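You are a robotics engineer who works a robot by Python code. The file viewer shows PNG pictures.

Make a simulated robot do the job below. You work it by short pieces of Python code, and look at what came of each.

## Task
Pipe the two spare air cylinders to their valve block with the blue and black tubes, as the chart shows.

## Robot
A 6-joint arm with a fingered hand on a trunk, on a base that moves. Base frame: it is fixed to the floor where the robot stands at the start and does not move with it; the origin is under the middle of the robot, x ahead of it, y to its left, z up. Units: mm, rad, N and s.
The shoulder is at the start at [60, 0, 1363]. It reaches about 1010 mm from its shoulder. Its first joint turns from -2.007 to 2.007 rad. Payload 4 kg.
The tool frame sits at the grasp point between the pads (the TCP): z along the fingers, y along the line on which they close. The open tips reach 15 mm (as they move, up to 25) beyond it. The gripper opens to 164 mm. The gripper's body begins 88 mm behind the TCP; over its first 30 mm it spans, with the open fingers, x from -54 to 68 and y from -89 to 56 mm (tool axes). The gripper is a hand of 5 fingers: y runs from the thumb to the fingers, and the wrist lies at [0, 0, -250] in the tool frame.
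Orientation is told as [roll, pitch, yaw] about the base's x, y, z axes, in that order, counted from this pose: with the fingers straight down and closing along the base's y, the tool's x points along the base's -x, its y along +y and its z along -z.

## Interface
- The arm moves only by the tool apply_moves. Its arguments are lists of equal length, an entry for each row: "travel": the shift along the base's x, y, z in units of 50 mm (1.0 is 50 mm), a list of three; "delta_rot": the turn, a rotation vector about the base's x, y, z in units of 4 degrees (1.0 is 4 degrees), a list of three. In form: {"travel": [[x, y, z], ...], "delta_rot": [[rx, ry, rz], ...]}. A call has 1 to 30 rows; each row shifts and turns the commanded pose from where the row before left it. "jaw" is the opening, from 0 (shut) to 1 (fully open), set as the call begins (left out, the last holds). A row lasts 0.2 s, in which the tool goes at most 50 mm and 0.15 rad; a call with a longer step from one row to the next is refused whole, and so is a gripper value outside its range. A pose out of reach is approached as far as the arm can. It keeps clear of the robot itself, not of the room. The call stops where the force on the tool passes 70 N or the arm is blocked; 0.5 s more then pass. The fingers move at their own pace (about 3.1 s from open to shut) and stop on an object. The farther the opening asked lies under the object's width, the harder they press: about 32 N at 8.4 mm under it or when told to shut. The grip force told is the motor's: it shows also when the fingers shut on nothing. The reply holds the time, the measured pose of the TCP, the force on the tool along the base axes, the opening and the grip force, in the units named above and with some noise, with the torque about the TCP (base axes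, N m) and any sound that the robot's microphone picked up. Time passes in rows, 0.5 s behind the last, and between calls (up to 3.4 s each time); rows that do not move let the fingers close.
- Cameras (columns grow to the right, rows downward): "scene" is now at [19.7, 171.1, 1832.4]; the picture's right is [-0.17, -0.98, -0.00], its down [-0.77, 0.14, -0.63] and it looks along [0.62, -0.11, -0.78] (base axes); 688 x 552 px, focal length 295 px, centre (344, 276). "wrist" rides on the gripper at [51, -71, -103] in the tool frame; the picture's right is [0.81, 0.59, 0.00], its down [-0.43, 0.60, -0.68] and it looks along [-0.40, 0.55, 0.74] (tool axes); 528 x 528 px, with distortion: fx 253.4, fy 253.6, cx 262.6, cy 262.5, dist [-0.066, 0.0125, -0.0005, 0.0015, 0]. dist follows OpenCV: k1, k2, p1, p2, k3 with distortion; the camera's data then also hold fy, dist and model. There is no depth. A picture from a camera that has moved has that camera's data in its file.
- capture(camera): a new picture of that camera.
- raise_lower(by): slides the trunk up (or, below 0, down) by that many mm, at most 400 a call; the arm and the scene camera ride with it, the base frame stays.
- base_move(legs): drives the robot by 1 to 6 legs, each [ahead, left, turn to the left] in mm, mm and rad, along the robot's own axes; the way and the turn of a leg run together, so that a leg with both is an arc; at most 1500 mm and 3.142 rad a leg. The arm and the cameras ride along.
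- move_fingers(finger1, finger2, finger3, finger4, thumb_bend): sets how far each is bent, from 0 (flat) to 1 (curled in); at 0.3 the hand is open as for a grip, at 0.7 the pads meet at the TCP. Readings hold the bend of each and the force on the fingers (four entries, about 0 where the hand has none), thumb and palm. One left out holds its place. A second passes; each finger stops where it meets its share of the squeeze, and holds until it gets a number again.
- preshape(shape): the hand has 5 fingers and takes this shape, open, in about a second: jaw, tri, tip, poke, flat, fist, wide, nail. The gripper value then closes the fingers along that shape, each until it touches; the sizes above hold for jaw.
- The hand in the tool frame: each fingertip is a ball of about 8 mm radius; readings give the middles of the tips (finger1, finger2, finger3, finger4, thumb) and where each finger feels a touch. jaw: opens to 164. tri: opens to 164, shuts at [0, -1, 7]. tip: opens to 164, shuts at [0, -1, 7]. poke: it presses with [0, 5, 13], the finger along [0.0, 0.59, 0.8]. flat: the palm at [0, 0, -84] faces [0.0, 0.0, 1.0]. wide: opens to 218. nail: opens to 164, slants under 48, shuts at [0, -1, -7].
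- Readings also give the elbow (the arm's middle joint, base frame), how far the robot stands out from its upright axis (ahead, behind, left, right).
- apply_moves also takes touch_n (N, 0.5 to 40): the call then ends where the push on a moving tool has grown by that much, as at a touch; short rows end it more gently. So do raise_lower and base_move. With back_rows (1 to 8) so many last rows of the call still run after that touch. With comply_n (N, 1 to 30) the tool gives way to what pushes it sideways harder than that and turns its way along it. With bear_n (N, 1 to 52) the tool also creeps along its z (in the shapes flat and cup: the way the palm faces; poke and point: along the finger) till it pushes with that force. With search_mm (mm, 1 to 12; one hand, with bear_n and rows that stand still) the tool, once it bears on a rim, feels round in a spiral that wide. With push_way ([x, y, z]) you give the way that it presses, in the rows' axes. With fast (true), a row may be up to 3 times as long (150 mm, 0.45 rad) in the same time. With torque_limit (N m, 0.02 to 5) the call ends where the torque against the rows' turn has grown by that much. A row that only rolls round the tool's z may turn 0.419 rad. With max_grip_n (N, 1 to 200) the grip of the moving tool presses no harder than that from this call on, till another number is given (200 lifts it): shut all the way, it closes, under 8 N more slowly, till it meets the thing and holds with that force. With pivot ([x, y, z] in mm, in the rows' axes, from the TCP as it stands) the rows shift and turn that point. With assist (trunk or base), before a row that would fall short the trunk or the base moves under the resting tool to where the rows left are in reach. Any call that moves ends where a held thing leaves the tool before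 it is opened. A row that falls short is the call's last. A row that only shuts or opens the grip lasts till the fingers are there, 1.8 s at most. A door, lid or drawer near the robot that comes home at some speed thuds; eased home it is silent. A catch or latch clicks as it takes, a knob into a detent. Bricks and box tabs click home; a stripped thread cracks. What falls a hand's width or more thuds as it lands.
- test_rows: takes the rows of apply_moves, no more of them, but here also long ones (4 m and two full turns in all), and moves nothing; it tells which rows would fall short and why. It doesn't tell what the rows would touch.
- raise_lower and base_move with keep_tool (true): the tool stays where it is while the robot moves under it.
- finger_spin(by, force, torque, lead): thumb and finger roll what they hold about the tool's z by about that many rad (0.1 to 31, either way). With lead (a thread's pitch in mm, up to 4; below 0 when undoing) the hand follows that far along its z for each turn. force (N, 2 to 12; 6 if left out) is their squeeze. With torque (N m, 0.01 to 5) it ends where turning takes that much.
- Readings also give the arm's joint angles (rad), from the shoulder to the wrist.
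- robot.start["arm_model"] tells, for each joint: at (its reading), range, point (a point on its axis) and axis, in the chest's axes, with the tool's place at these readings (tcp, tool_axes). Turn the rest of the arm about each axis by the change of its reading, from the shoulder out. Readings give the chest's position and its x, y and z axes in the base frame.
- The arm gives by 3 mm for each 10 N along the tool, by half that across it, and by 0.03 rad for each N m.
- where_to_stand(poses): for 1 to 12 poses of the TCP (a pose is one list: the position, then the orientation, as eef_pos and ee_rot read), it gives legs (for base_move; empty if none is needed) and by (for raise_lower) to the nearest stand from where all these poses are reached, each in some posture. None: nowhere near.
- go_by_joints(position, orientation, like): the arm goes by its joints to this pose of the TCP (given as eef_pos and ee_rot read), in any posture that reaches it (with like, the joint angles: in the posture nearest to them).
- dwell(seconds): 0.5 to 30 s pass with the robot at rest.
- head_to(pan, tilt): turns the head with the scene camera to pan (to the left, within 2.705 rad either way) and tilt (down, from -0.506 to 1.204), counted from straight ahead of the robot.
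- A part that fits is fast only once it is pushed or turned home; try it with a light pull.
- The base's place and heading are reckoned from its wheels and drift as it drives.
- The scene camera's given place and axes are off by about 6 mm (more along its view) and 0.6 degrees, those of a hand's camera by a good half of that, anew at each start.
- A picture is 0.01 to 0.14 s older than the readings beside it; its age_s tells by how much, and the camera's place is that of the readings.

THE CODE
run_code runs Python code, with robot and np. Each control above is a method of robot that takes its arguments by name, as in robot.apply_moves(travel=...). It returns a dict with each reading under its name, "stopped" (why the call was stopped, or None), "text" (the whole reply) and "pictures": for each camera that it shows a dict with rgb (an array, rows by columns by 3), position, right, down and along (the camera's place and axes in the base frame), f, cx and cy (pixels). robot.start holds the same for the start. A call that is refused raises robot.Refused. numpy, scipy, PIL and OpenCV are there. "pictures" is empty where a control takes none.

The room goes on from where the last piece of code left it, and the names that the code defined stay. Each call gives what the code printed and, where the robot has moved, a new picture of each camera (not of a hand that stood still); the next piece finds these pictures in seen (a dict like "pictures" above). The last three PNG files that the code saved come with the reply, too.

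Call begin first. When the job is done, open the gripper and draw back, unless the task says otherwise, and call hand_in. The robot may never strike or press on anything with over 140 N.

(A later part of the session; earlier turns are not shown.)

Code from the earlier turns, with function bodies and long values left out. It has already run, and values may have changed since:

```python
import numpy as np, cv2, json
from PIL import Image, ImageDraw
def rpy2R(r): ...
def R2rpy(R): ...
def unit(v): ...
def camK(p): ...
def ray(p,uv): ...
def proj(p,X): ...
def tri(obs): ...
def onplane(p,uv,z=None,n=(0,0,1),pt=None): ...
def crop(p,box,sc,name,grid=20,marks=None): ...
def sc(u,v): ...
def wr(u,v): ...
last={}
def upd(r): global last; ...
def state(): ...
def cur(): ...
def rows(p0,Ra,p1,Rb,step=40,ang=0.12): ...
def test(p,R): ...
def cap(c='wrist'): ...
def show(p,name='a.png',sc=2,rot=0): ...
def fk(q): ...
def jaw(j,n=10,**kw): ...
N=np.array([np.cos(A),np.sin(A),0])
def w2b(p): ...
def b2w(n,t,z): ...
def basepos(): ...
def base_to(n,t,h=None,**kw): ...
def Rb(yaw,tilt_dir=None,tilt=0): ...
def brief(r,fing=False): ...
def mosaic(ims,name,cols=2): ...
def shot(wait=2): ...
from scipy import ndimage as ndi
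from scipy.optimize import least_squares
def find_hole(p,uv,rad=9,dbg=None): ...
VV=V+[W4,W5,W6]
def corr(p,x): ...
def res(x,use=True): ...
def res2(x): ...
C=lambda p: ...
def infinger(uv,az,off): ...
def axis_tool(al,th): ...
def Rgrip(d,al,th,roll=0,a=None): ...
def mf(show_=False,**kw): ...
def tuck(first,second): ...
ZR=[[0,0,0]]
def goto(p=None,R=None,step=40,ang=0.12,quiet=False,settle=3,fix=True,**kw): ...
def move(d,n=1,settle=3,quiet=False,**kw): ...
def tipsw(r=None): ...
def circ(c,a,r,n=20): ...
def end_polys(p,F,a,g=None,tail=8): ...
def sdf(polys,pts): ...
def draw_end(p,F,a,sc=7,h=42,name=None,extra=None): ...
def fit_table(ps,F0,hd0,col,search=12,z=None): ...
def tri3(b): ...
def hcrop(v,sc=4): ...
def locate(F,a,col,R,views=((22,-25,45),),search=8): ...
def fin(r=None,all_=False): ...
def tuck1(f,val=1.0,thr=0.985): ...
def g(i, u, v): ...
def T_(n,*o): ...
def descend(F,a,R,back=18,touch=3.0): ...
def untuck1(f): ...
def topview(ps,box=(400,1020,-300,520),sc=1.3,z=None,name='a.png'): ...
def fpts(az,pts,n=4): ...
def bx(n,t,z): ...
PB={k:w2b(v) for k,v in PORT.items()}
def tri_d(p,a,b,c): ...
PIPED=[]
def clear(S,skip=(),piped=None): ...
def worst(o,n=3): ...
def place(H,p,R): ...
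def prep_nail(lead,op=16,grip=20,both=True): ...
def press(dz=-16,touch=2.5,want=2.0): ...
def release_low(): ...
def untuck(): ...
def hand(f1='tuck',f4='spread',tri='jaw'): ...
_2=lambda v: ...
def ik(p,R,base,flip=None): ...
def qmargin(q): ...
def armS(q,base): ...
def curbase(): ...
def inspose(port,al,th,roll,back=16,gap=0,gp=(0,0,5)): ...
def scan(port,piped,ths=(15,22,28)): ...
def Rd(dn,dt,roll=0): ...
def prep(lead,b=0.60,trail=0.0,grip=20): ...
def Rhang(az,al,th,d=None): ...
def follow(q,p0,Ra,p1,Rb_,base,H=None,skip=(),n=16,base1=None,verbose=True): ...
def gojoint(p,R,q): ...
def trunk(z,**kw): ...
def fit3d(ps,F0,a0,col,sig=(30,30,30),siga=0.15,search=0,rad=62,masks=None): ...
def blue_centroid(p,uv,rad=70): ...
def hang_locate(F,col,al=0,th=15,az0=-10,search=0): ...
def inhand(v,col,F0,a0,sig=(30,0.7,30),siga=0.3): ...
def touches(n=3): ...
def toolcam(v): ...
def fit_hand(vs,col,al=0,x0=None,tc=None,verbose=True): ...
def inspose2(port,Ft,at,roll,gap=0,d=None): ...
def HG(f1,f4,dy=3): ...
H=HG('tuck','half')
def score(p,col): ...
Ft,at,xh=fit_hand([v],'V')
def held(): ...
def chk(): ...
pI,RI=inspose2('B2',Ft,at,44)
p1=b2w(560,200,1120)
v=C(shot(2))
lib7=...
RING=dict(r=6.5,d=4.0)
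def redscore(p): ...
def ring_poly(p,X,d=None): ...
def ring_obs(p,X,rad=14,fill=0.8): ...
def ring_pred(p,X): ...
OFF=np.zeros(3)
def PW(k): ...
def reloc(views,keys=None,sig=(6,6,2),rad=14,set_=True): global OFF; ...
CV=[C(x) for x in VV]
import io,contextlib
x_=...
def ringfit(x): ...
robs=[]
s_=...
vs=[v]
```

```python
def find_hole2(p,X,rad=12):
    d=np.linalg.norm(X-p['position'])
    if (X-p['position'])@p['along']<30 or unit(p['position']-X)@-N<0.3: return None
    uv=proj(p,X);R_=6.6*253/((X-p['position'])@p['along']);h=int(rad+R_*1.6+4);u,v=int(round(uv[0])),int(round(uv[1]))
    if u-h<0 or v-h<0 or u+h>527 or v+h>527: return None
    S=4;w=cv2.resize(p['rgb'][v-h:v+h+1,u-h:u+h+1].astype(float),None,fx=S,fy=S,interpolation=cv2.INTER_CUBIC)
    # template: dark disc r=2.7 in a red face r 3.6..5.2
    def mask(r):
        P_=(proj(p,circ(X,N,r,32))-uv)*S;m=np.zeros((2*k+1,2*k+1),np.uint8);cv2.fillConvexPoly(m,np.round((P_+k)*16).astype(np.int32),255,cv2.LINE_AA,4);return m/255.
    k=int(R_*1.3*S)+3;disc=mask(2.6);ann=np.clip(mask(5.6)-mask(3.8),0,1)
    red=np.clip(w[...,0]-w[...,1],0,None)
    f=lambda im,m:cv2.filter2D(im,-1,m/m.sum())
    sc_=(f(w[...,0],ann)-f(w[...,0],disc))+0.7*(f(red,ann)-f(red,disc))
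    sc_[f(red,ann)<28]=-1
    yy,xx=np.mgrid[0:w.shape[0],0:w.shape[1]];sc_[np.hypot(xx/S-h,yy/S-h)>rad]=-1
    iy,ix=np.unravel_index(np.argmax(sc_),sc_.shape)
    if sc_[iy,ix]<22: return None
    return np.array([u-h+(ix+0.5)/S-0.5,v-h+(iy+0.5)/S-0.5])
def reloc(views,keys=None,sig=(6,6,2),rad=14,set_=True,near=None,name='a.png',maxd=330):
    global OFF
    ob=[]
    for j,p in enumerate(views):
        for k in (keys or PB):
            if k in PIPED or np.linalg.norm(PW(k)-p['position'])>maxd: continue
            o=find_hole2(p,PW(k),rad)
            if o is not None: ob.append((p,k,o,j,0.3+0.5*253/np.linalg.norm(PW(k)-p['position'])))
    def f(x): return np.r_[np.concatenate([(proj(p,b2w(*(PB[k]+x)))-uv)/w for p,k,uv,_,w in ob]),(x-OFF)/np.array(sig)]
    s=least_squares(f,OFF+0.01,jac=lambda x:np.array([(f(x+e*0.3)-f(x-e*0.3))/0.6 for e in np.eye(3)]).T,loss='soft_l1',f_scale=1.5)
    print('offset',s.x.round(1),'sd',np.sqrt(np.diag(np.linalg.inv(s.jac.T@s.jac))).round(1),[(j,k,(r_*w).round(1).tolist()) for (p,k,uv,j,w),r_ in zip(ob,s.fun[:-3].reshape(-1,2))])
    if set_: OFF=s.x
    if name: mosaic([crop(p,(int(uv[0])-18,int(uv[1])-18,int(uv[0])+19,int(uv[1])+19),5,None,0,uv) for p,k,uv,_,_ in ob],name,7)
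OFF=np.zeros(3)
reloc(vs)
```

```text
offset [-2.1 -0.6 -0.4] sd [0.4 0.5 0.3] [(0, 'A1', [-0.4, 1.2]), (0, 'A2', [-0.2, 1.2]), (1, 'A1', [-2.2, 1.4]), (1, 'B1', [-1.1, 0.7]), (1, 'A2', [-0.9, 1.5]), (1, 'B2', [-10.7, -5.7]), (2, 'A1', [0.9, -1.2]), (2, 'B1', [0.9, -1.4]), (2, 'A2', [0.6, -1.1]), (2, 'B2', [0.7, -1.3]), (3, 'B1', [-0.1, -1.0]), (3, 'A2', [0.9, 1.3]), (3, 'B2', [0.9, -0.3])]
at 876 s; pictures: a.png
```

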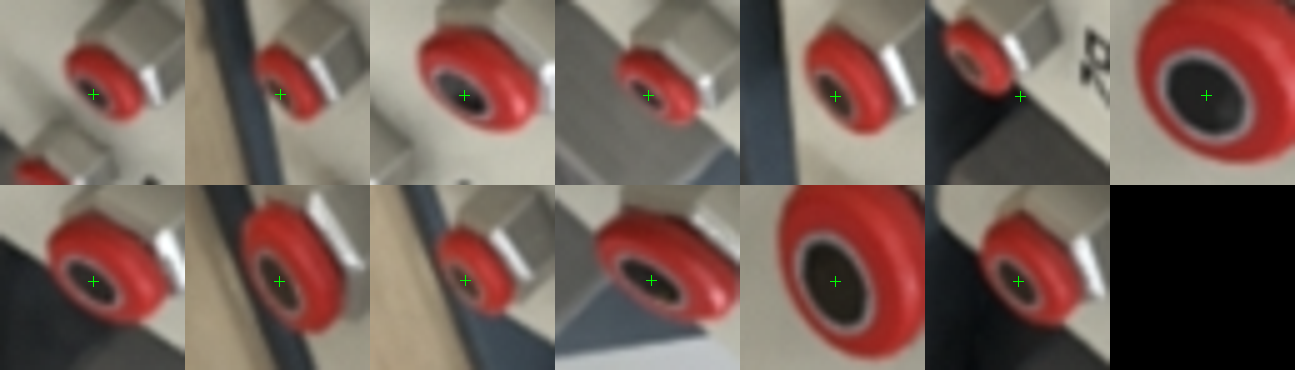

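```python
def inspose2(port,Ft,at,roll,gap=0,d=None):
    R=Rgrip(N if d is None else d,0,0,roll,a=at);return PW(port)-N*gap-R@Ft,R
def portview(port,v=None,name='a.png',sc=9):
    v=v or C(shot(2));ct=toolcam(v)
    X=PW(port);uv=proj(v,X);im=draw_end(ct,Ft,at,sc,50)
    c=proj(ct,Ft-at*6);box=(int(c[0])-50,int(c[1])-50)
    im=crop(v,(box[0]+10,box[1]-30,box[0]+120,box[1]+80),sc,None,10);box=(box[0]+10,box[1]-30);d=ImageDraw.Draw(im)
    m=lambda q:[((u+0.5-box[0])*sc,(w+0.5-box[1])*sc) for u,w in q]
    for P_ in end_polys(ct,Ft,at,tail=0): q=m(P_);d.line(q+[q[0]],fill=(255,255,0))
    d.line(m(proj(ct,[Ft+at*14,Ft+at*45])),fill=(255,255,0))
    for r_,dd in ((3,0),(6.6,3)): q=m(proj(v,circ(X+N*dd,N,r_)));d.line(q+[q[0]],fill=(0,255,0))
    d.line(m(proj(v,[X-N*20,X+N*14])),fill=(0,255,0))
    if name: im.save(name)
    return v,im
pI,RI=inspose2('B2',Ft,at,44,22)
goto(pI,RI,step=8);chk()
v,_=portview('B2')
```

```text
pos(b) [ 702.4 -183.3  929.4] F(b) [ 0.3 -0.1 -0.1] T [-0.03  0.03 -0.01] stop None q [ 0.48  0.93  0.    1.85  0.71 -0.56  0.12]
  >> touch: [-, [5.9, 9.4, 11.3], [-7.3, 9.8, 7.9], -, [0.8, -2.3, 7.7]]
at 879 s; pictures: scene, wrist, a.png
```

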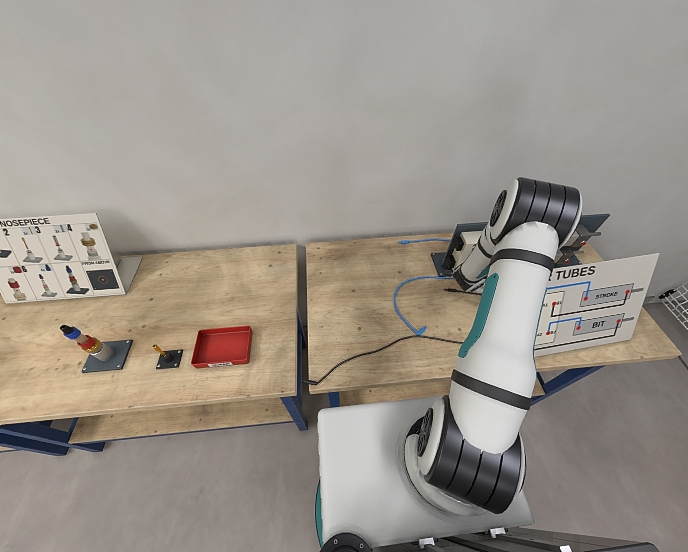

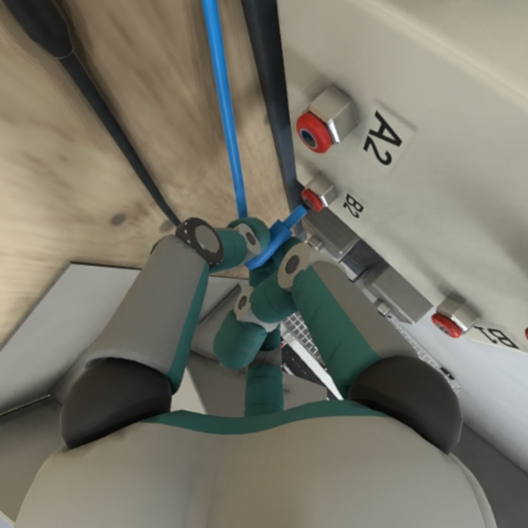

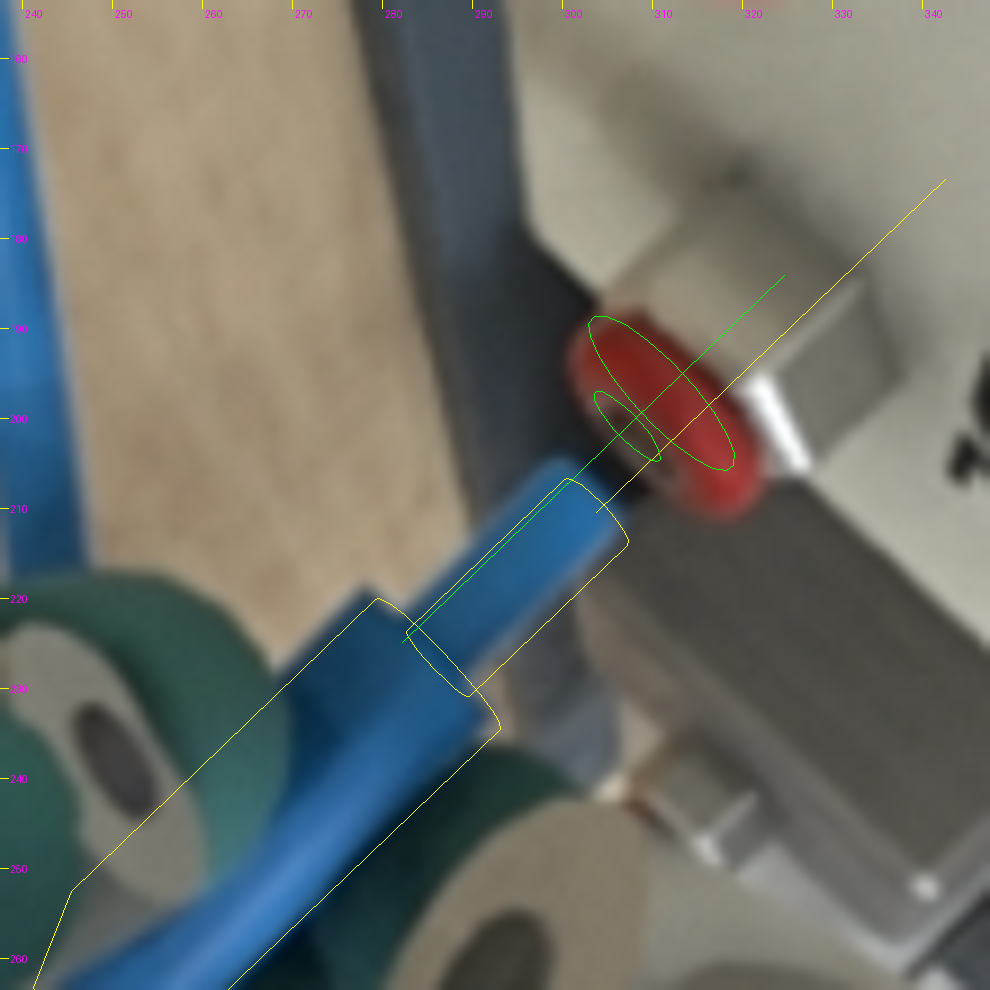

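```python
def lat_dirs(v,port):
    los=PW(port)-v['position'];los=unit(los-(los@N)*N);perp=np.cross(N,los)
    if (proj(v,PW(port)+perp)-proj(v,PW(port)))[1]>0: perp=-perp   # perp points up in the picture
    return los,perp
def depth(port):
    p,R=cur();e=w2b(p+R@(Ft+at*14)-PW(port));return e
def stepin(port,d,n=1,show_=True,**kw):
    r=upd(robot.apply_moves(travel=[list(np.array(d,float)/n/50)]*n+ZR*4,delta_rot=ZR*(n+4),**kw))
    Fm=w2b(r.get('mean force',r['contact_force']))
    snd=[l for l in r['text'].split('\n') if l.startswith('heard')]
    if show_: print('tip',depth(port).round(1),'F',Fm.round(1),'lat(los,perp)',np.round([b2w(*Fm)@los,b2w(*Fm)@perp],1),'ff',[r['finger forces'][i] for i in (1,2,4)],snd or '',r['stopped'] or '')
    return Fm,snd,r
los,perp=lat_dirs(v,'B2');print(w2b(los),w2b(perp))
stepin('B2',perp*0.8+N*4,2)
for i in range(8):
    Fm,snd,r=stepin('B2',N*1.0)
    if Fm[0]<-2.0: break
v,_=portview('B2')
```

```text
[ 0.   -0.96 -0.28] [-0.    0.28 -0.96]
tip [-2.3  0.5  0.4] F [-0.  -0.2 -0.1] lat(los,perp) [0.2 0. ] ff [7.7, 8.3, 15.0]  
tip [-2.3  0.5  0.5] F [-0.  -0.1  0. ] lat(los,perp) [ 0.1 -0.1] ff [7.6, 8.3, 15.0]  
tip [-3.3  0.2  1. ] F [-0.2 -0.2  0.1] lat(los,perp) [ 0.2 -0.2] ff [7.5, 8.3, 15.0]  
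tip [-1.6 -0.6 -0.4] F [-1.3 -0.6  0. ] lat(los,perp) [ 0.6 -0.2] ff [7.8, 8.2, 14.9]  
tip [-1.3 -1.  -0.6] F [-4.1 -0.4  0. ] lat(los,perp) [ 0.4 -0.1] ff [8.2, 8.2, 15.7]
at 885 s; pictures: scene, wrist, a.png
```

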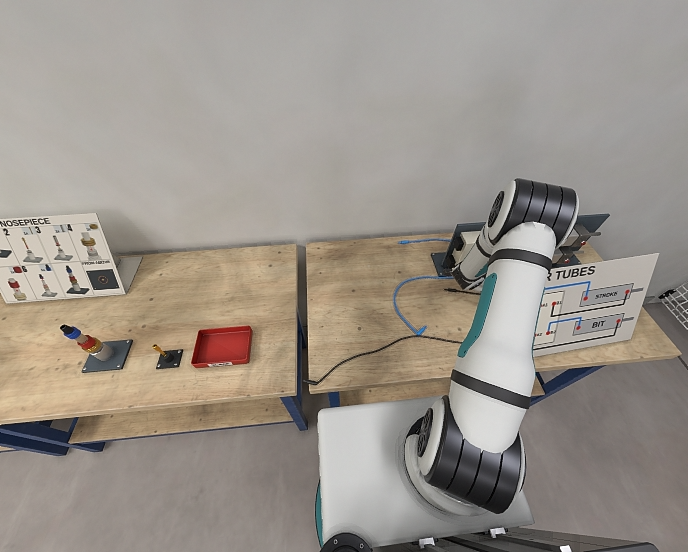

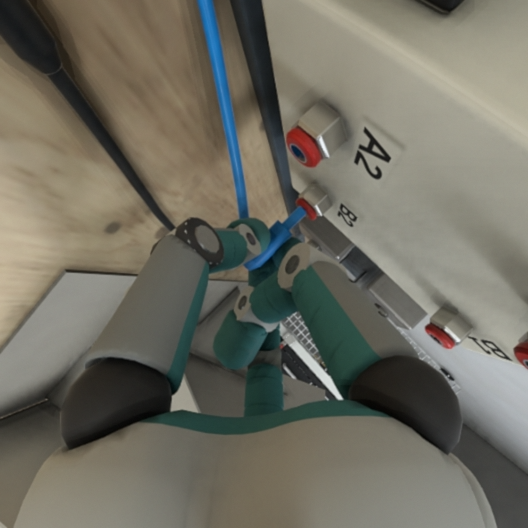

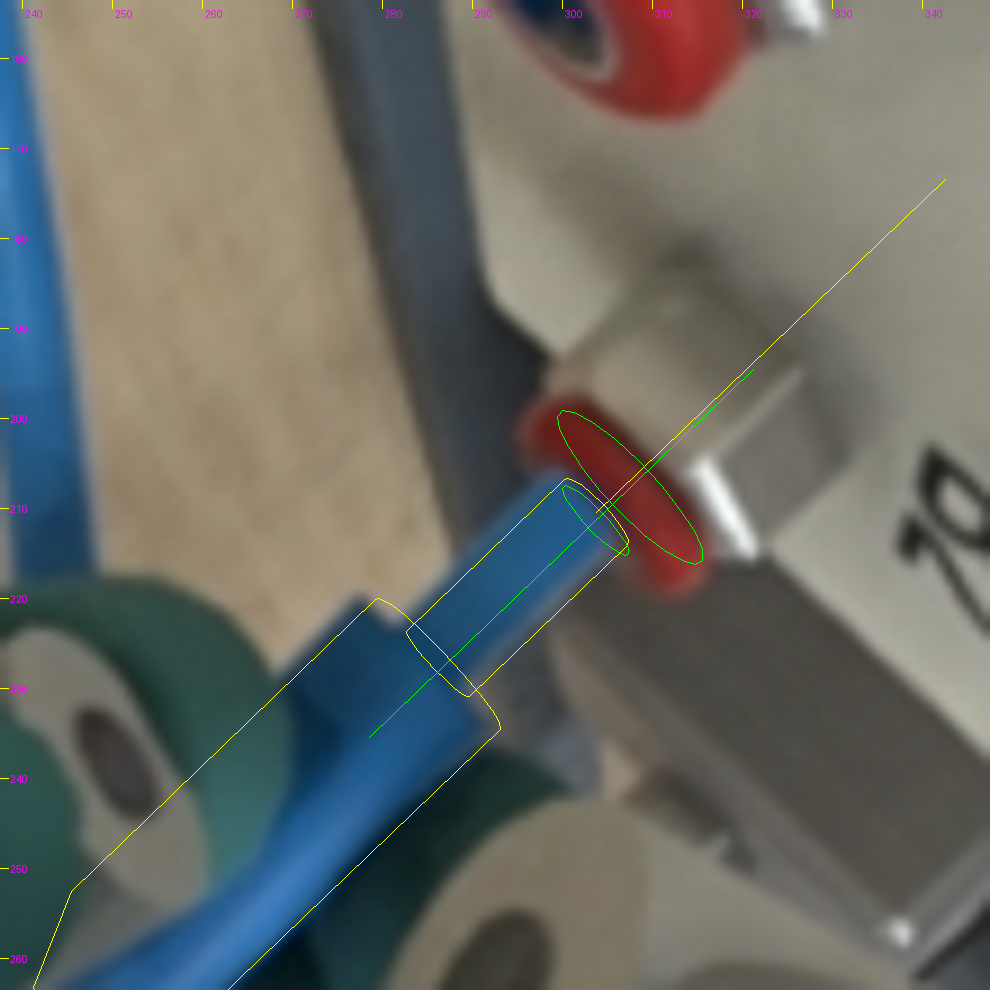

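```python
import inspect, glob
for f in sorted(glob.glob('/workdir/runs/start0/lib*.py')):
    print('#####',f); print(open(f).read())
v,im=portview('B2')
Image.fromarray(v['rgb']).resize((1056,1056)).save('b.png')
print(last['text'])
```

```text
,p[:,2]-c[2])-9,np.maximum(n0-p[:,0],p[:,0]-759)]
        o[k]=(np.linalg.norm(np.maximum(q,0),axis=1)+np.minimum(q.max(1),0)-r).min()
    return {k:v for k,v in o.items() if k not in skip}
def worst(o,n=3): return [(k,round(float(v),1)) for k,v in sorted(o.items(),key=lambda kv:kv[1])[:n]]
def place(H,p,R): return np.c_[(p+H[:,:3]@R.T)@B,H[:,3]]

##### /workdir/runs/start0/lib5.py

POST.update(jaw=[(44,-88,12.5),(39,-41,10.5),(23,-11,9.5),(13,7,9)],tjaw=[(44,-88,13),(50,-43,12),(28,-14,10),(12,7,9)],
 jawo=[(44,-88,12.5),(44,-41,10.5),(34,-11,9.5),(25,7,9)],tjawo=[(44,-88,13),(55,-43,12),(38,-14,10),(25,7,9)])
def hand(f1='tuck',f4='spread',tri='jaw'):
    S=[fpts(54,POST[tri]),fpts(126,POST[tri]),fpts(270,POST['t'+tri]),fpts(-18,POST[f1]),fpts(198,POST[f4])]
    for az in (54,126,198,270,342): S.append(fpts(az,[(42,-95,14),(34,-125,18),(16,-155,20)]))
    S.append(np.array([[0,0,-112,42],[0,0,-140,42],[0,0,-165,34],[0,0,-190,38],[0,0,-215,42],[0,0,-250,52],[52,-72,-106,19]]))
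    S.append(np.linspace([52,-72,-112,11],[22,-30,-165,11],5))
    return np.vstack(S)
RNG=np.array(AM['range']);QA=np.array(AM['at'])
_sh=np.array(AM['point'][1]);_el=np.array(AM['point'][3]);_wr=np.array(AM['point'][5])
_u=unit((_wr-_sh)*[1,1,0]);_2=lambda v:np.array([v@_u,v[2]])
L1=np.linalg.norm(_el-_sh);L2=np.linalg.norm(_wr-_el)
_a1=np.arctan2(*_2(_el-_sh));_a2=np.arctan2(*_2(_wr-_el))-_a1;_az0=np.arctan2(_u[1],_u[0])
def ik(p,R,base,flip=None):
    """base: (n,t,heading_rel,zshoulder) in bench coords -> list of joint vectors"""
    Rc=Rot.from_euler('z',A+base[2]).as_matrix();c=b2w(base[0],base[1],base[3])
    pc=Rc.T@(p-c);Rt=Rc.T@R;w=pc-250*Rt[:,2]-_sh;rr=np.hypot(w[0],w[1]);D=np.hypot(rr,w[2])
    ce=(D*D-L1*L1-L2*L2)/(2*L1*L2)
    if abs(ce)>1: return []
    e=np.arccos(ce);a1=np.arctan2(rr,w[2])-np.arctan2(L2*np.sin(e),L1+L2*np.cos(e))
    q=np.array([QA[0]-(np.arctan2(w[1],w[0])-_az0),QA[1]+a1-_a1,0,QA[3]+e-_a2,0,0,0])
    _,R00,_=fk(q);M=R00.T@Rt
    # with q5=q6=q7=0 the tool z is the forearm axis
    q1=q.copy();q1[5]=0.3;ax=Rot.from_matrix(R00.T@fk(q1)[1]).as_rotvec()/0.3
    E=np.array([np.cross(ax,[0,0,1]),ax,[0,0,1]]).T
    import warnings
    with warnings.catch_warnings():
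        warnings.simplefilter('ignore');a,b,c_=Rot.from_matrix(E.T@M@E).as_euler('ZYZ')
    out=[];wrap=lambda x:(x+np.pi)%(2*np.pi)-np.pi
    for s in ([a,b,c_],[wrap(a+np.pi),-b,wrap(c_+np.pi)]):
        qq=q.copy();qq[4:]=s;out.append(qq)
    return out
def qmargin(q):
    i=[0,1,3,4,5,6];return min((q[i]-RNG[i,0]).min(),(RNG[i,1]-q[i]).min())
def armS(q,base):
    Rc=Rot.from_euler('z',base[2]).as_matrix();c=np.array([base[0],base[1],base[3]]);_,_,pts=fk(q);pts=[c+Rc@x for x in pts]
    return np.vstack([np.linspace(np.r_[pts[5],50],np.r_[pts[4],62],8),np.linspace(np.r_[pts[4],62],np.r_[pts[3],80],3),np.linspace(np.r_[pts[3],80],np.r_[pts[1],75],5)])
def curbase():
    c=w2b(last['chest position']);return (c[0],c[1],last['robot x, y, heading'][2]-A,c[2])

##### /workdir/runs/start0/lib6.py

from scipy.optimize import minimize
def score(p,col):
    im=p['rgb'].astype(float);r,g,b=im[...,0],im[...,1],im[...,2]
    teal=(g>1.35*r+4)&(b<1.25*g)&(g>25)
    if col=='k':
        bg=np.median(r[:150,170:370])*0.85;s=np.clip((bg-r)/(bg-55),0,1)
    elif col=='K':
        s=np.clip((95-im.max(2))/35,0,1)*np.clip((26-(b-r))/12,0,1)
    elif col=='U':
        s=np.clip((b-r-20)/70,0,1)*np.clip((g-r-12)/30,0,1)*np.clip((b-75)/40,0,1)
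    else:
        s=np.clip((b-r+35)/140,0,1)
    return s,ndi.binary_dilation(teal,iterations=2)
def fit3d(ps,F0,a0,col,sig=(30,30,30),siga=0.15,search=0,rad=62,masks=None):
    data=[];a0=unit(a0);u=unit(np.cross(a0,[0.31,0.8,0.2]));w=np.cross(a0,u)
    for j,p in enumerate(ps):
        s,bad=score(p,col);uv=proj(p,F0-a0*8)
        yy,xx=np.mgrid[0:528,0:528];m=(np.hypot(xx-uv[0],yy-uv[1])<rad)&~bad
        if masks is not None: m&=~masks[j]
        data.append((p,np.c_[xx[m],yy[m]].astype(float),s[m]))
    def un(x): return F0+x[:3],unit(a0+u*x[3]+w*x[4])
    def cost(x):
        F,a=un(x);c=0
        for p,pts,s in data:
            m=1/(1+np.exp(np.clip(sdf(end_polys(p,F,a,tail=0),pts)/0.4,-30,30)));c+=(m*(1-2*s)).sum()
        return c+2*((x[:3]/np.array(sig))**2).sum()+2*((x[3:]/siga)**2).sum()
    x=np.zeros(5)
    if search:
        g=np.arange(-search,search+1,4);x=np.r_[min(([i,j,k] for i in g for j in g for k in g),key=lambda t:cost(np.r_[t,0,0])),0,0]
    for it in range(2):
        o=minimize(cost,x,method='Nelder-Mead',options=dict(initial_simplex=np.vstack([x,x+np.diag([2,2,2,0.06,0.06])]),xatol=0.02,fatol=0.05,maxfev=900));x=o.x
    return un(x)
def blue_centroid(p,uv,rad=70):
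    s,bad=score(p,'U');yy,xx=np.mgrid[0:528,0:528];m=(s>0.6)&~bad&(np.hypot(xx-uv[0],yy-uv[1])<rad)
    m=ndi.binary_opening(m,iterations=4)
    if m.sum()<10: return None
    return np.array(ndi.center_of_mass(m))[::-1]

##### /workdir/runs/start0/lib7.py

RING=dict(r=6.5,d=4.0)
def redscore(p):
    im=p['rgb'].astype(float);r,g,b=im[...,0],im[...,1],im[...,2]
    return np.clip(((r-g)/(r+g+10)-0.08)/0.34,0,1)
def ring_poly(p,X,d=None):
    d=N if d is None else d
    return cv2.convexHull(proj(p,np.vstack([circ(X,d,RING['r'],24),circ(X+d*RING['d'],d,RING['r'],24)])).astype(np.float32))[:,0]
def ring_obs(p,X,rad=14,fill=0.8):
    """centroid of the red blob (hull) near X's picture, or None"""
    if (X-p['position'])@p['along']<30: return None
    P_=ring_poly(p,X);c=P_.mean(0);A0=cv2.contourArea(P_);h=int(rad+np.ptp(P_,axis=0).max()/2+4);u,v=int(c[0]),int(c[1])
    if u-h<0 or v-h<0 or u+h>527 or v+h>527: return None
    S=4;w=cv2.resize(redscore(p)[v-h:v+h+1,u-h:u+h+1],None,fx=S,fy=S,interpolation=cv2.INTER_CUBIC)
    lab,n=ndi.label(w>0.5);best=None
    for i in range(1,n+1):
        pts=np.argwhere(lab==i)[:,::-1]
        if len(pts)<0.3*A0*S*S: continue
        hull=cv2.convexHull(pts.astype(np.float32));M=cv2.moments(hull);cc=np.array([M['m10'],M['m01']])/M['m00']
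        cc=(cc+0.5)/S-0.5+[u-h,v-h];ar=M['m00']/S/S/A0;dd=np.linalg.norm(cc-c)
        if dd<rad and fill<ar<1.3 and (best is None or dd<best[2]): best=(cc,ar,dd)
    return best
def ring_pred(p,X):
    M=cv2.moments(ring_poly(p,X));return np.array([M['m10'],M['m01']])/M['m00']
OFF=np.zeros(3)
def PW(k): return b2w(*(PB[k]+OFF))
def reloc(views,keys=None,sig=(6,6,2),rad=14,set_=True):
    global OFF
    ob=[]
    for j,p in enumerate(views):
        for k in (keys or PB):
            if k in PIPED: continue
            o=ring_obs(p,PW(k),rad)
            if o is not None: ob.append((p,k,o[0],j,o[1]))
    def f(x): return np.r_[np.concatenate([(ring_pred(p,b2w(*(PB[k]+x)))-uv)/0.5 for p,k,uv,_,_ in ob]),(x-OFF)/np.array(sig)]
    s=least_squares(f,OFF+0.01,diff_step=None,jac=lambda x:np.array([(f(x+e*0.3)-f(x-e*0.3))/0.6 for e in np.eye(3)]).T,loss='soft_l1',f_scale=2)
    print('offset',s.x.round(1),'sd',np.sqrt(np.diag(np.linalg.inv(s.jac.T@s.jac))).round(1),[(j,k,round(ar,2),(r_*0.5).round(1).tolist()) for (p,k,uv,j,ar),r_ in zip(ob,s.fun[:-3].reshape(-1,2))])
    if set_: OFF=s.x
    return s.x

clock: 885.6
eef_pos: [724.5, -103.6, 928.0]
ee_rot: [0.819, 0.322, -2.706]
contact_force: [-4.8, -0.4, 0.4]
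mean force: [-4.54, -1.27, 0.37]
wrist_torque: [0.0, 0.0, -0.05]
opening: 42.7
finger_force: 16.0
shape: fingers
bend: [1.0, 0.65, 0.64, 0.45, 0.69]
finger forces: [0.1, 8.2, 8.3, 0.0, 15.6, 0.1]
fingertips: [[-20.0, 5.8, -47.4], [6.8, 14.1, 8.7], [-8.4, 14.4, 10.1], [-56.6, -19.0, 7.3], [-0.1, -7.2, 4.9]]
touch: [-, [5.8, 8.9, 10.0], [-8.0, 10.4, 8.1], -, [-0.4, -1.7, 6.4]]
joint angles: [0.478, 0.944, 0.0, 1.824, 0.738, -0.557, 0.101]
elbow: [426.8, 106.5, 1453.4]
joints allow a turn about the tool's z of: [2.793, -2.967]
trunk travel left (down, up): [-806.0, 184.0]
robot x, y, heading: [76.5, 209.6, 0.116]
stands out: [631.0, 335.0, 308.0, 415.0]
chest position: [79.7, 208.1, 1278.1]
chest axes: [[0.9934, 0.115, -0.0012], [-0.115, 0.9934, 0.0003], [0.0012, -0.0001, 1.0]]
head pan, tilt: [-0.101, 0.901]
at 886 s; pictures: scene, wrist, a.png, b.png
```

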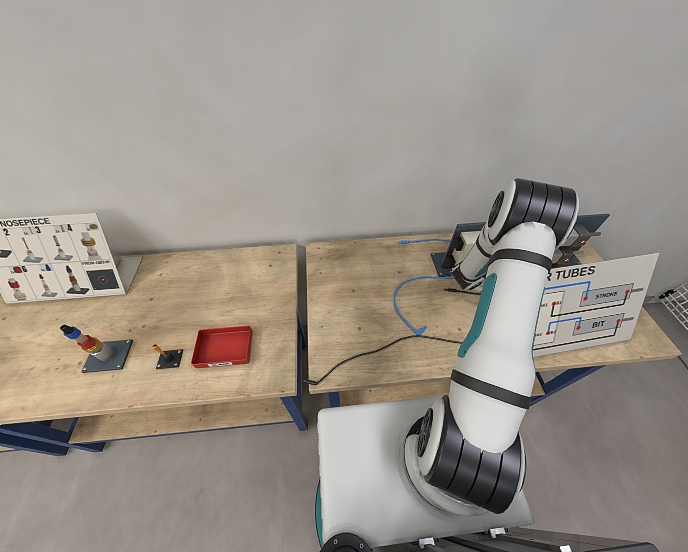

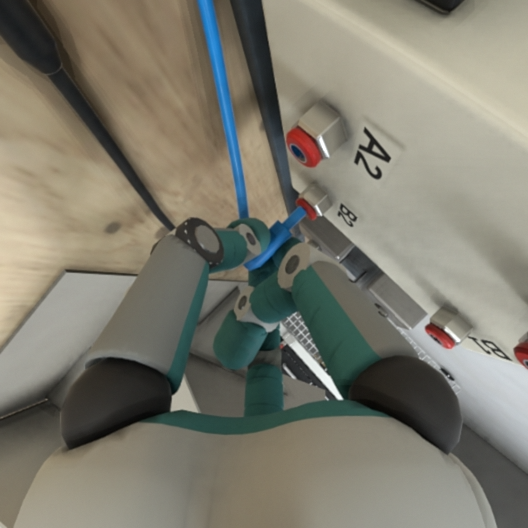

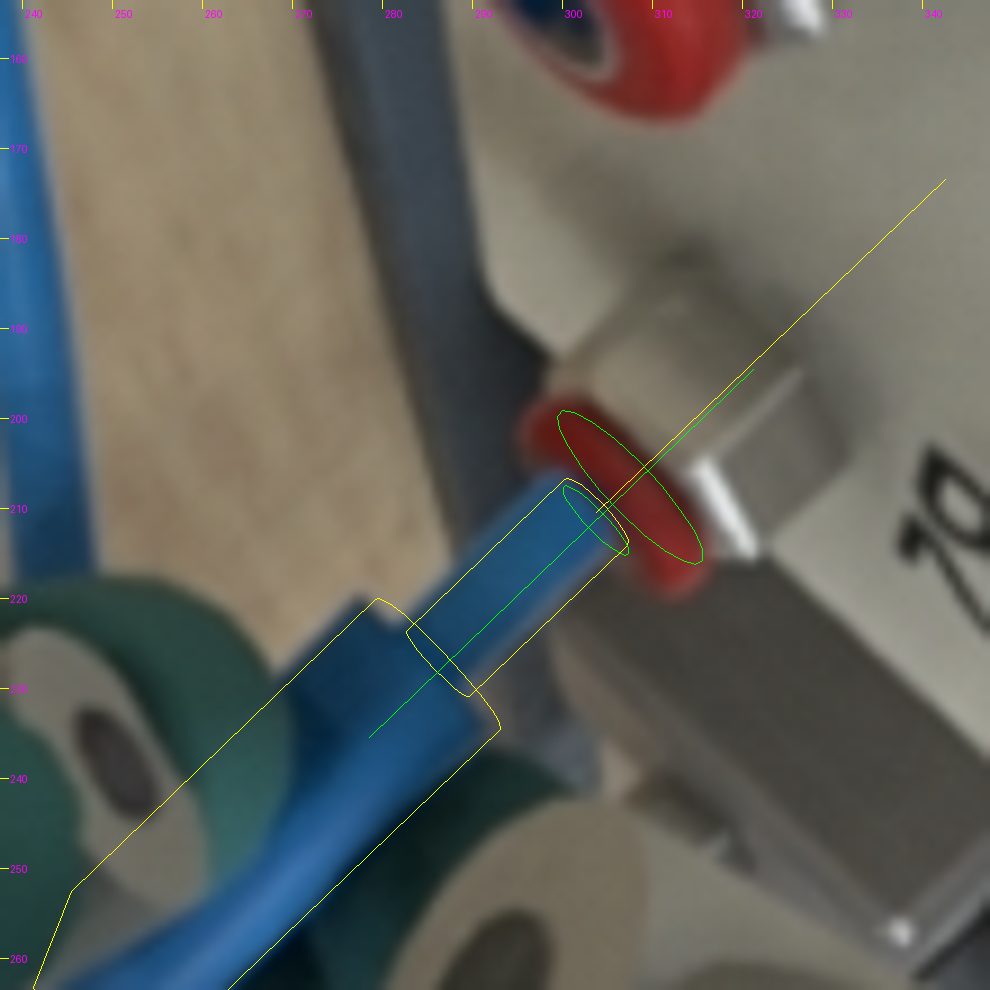

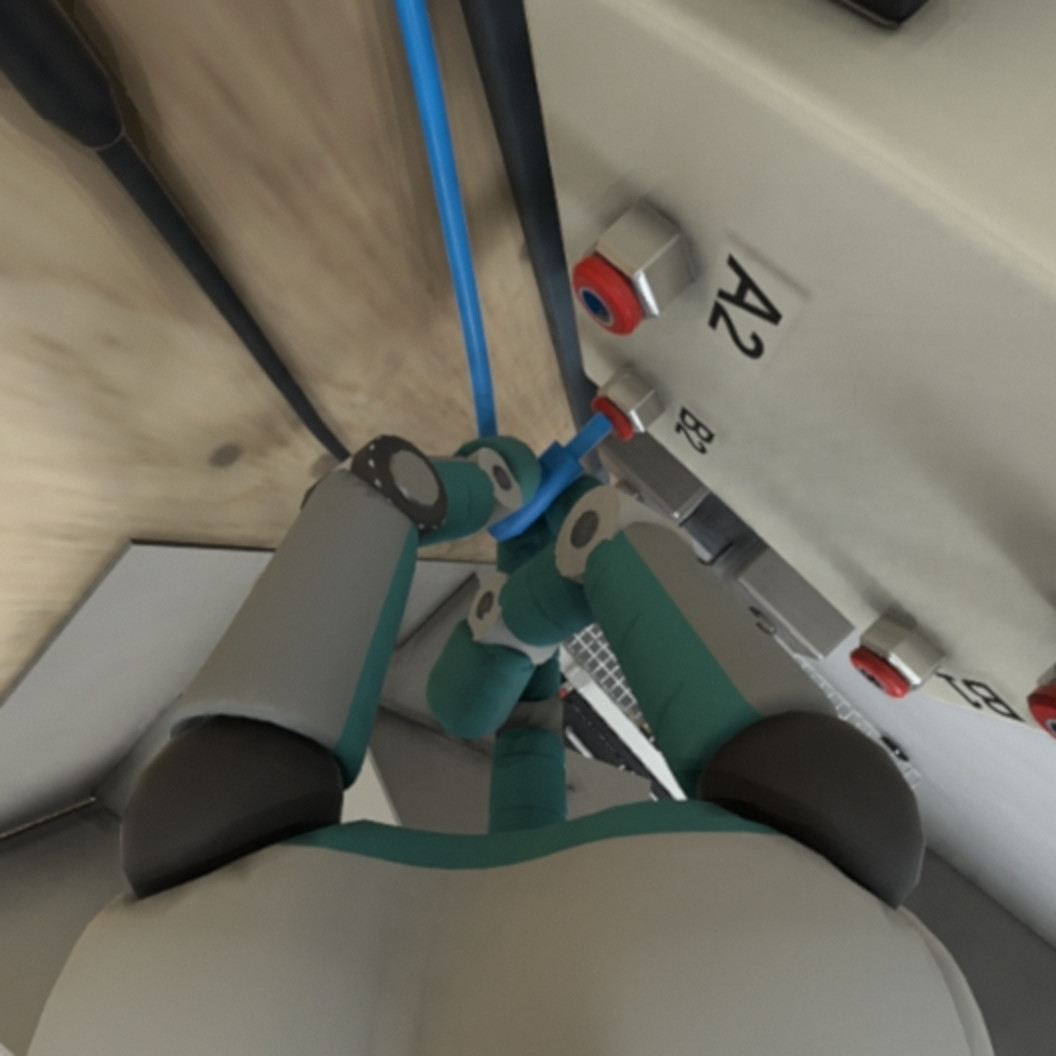

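```python
Fm,snd,r=stepin('B2',N*0.8)
if abs(Fm[0])<7.5: Fm,snd,r=stepin('B2',N*0.8)
v,im=portview('B2')
```

```text
tip [-1.4  0.   0.7] F [-4.9 -0.2  0.1] lat(los,perp) [ 0.2 -0.2] ff [8.0, 8.3, 15.9]  
tip [-0.6  0.9 -0.3] F [-7.5 -0.4  0.3] lat(los,perp) [ 0.3 -0.4] ff [8.3, 8.2, 15.9]
at 888 s; pictures: scene, wrist, a.png
```

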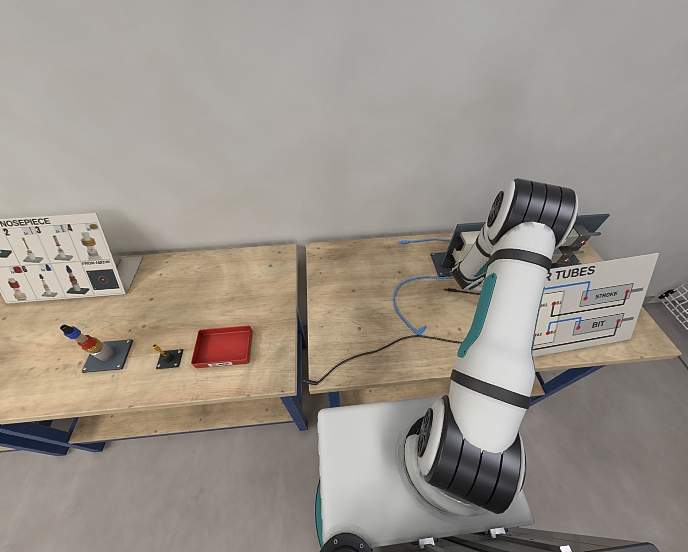

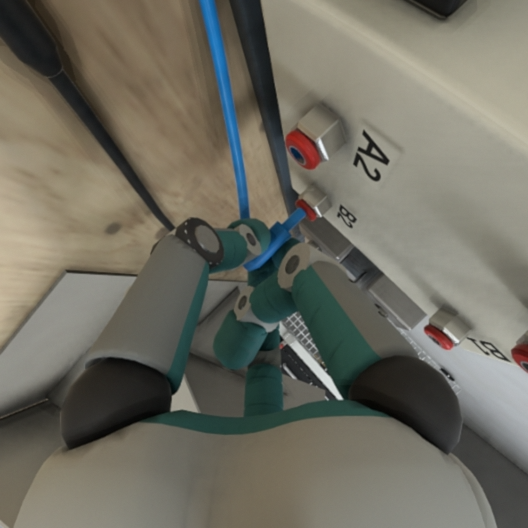

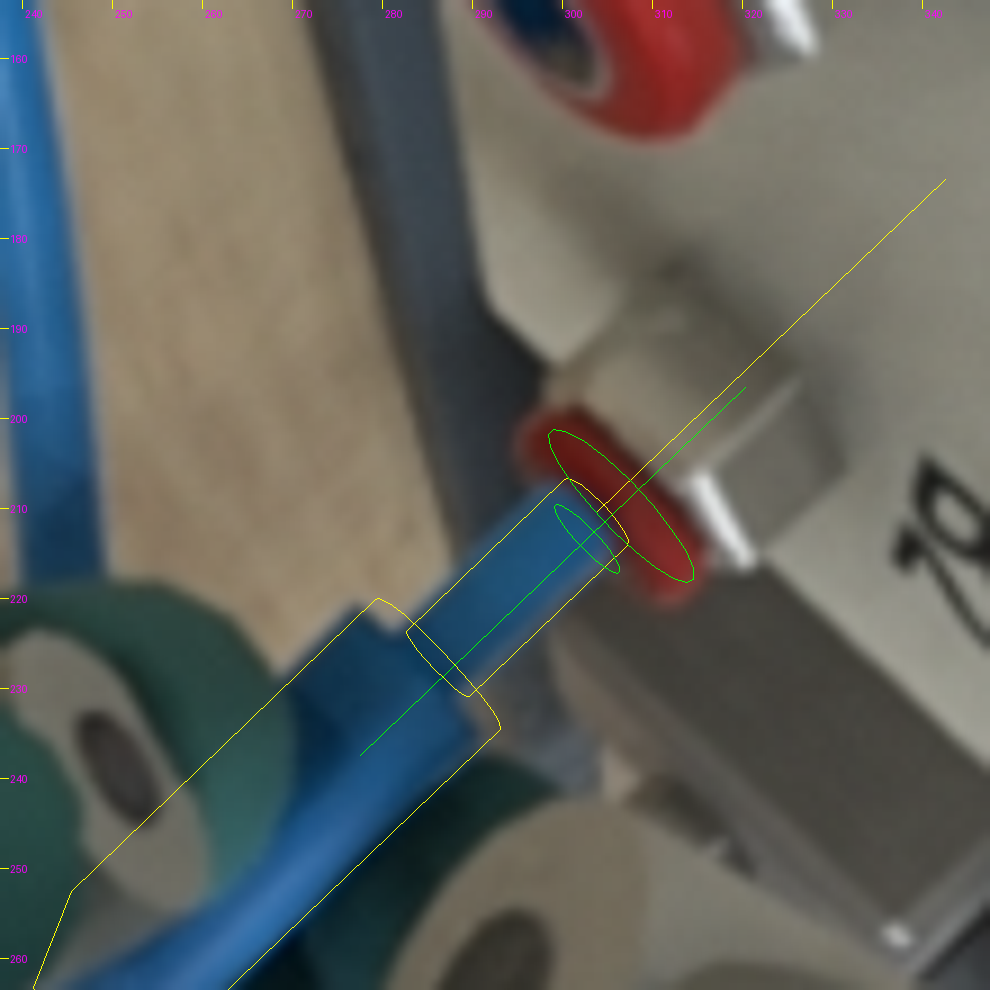

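```python
def peck(port,dlat,back=4.0,fwd=4.0):
    rows_=[list(-N*back/50)]+ZR*2+[list(np.array(dlat)/50)]+ZR+[list(N*fwd/2/50)]*2+ZR*4
    r=upd(robot.apply_moves(travel=rows_,delta_rot=ZR*len(rows_)))
    Fm=w2b(r.get('mean force',r['contact_force']));snd=[l for l in r['text'].split('\n') if l.startswith('heard')]
    e=depth(port);print('tip',e.round(1),'e(los,perp)',np.round([b2w(*e)@los,b2w(*e)@perp],1),'F',Fm.round(1),'lat',np.round([b2w(*Fm)@los,b2w(*Fm)@perp],1),'ff',[r['finger forces'][i] for i in (1,2,4)],snd or '',r['stopped'] or '')
    return Fm,snd
off=0
for k,o in enumerate([1.5,-1.5,3,-3]):
    Fm,snd=peck('B2',los*(o-off),back=4.5 if k==0 else 3.8,fwd=3.8);off=o
    print('  offset',o)
    if abs(Fm[0])<2.5 or snd: break
v,im=portview('B2')
```

```text
tip [ 0.1 -0.5 -0.3] e(los,perp) [0.5 0.1] F [-4.1 -0.6  0.5] lat [ 0.5 -0.6] ff [8.6, 8.1, 14.8]  
  offset 1.5
tip [-0.6  2.8 -0.1] e(los,perp) [-2.7  0.8] F [-4.3 -0.7  0.4] lat [ 0.5 -0.6] ff [8.4, 7.9, 15.2]  
  offset -1.5
tip [ 1.6 -2.6 -2.7] e(los,perp) [3.3 1.9] F [-1.  -0.2  0.9] lat [-0.  -0.9] ff [9.3, 7.7, 14.5]  
  offset 3
at 896 s; pictures: scene, wrist, a.png
```

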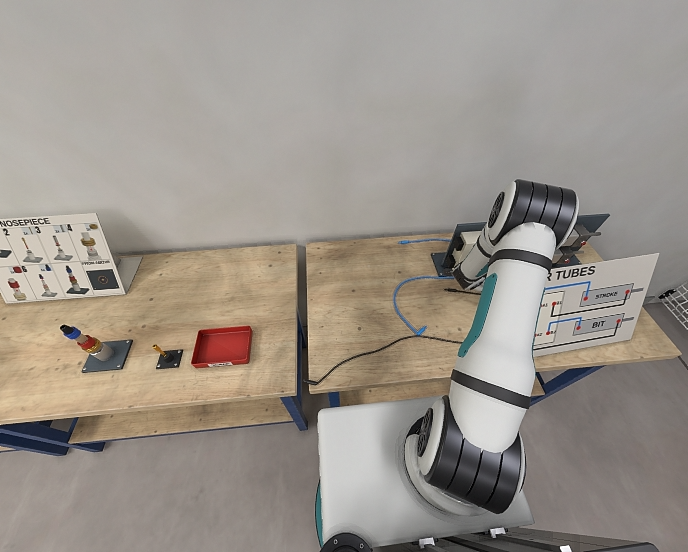

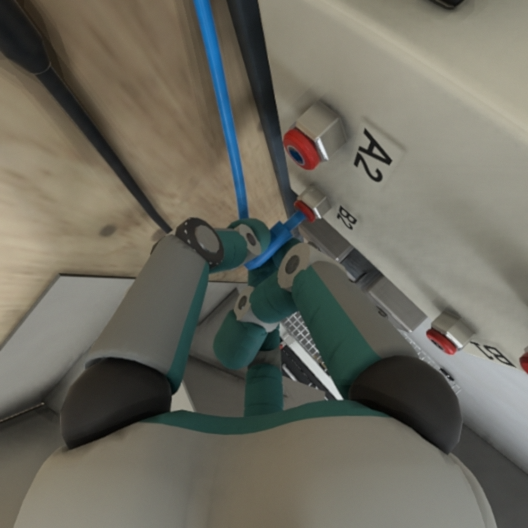

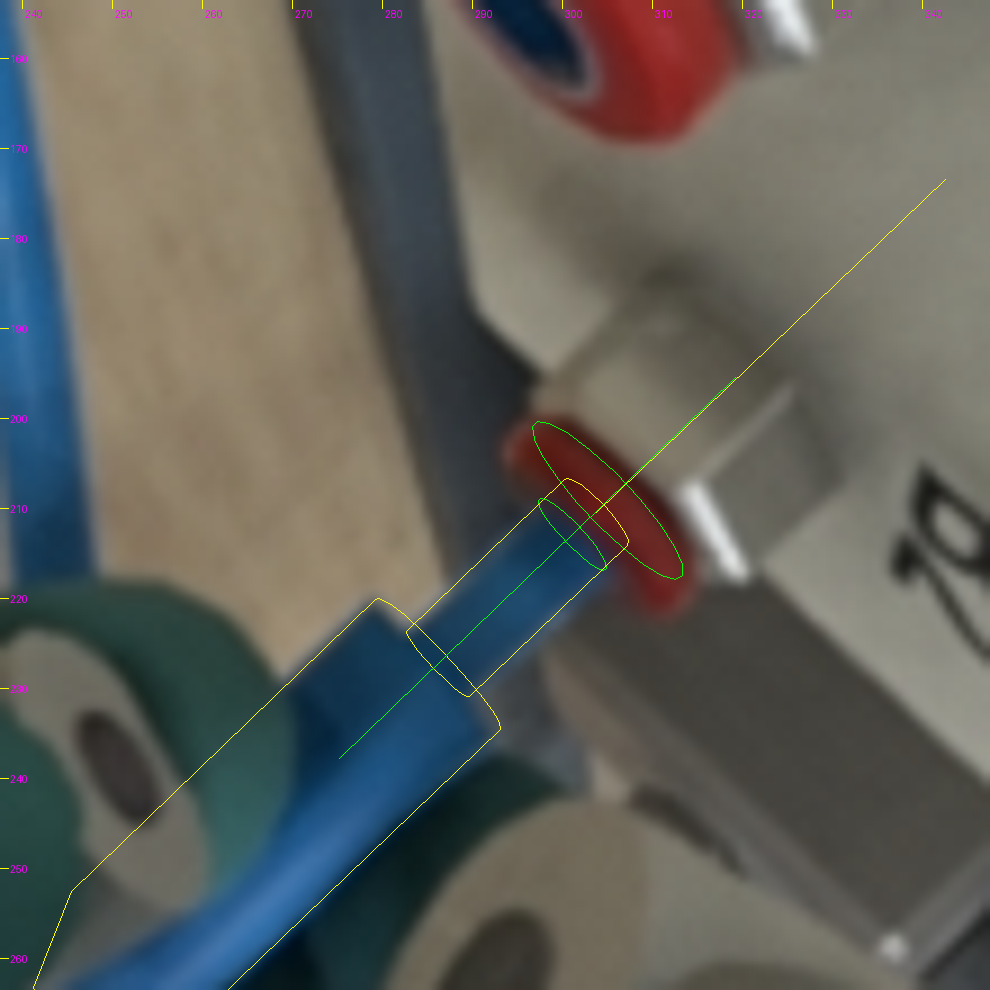

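```python
Fm,snd,r=stepin('B2',-perp*1.0)
for i in range(4):
    Fm,snd,r=stepin('B2',N*1.5)
    if abs(Fm[0])>6 or snd: break
v,im=portview('B2')
```

```text
tip [ 2.2 -2.   0.3] F [-1.6 -0.1 -0.4] lat(los,perp) [0.2 0.4] ff [7.7, 8.1, 15.3]  
tip [ 1.7 -2.8  0.1] F [-2.6  0.3 -0.7] lat(los,perp) [-0.1  0.7] ff [7.3, 8.2, 15.9]  
tip [ 2.8 -2.4  0.4] F [-5.  -0.1  0. ] lat(los,perp) [ 0.1 -0. ] ff [7.9, 8.2, 16.1]  
tip [ 4.5 -3.1 -0.5] F [-7.3  0.6 -0.2] lat(los,perp) [-0.6  0.3] ff [8.2, 8.2, 16.8]
at 901 s; pictures: scene, wrist, a.png
```

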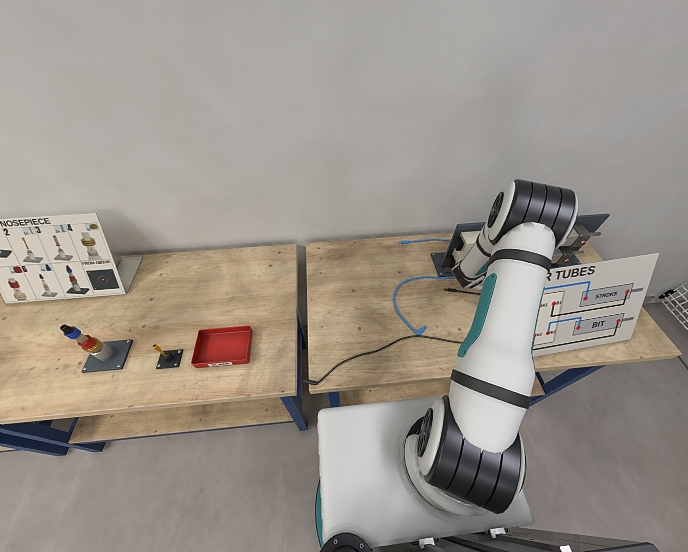

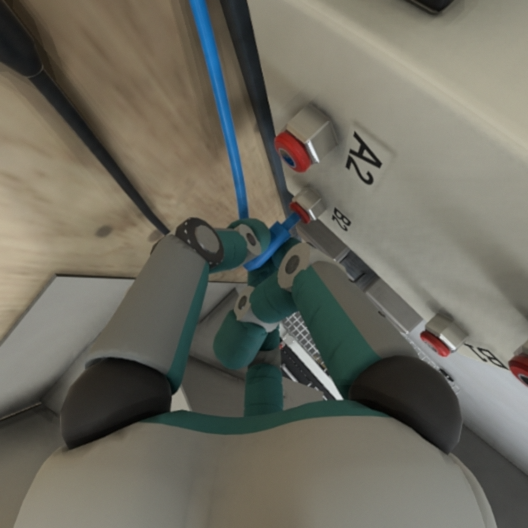

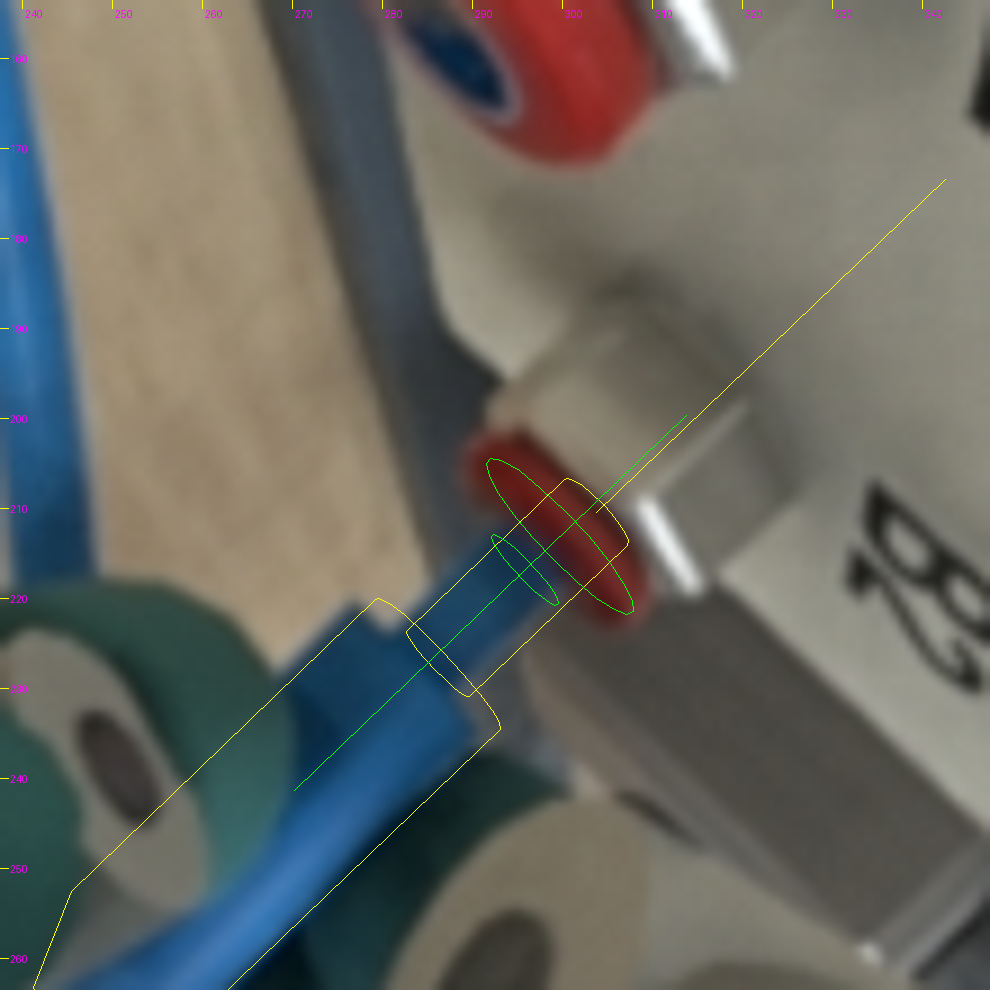

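```python
for i in range(4):
    Fm,snd,r=stepin('B2',N*1.5)
    if abs(Fm[0])>16 or snd or not held(): break
v,im=portview('B2')
```

```text
tip [ 4.8 -3.1 -0.7] F [-8.4  0.6  0. ] lat(los,perp) [-0.6  0.2] ff [8.2, 8.3, 17.1]  
tip [ 6.6 -2.1 -1.1] F [-9.2  1.8 -0.1] lat(los,perp) [-1.7  0.6] ff [8.4, 8.0, 17.7]  
tip [ 7.  -3.1  0.5] F [-9.5  2.  -0.2] lat(los,perp) [-1.9  0.8] ff [8.5, 7.9, 17.9]  
tip [ 7.6 -2.8  0.5] F [-11.8   2.4   0.2] lat(los,perp) [-2.3  0.5] ff [8.5, 7.9, 18.2]
at 906 s; pictures: scene, wrist, a.png
```

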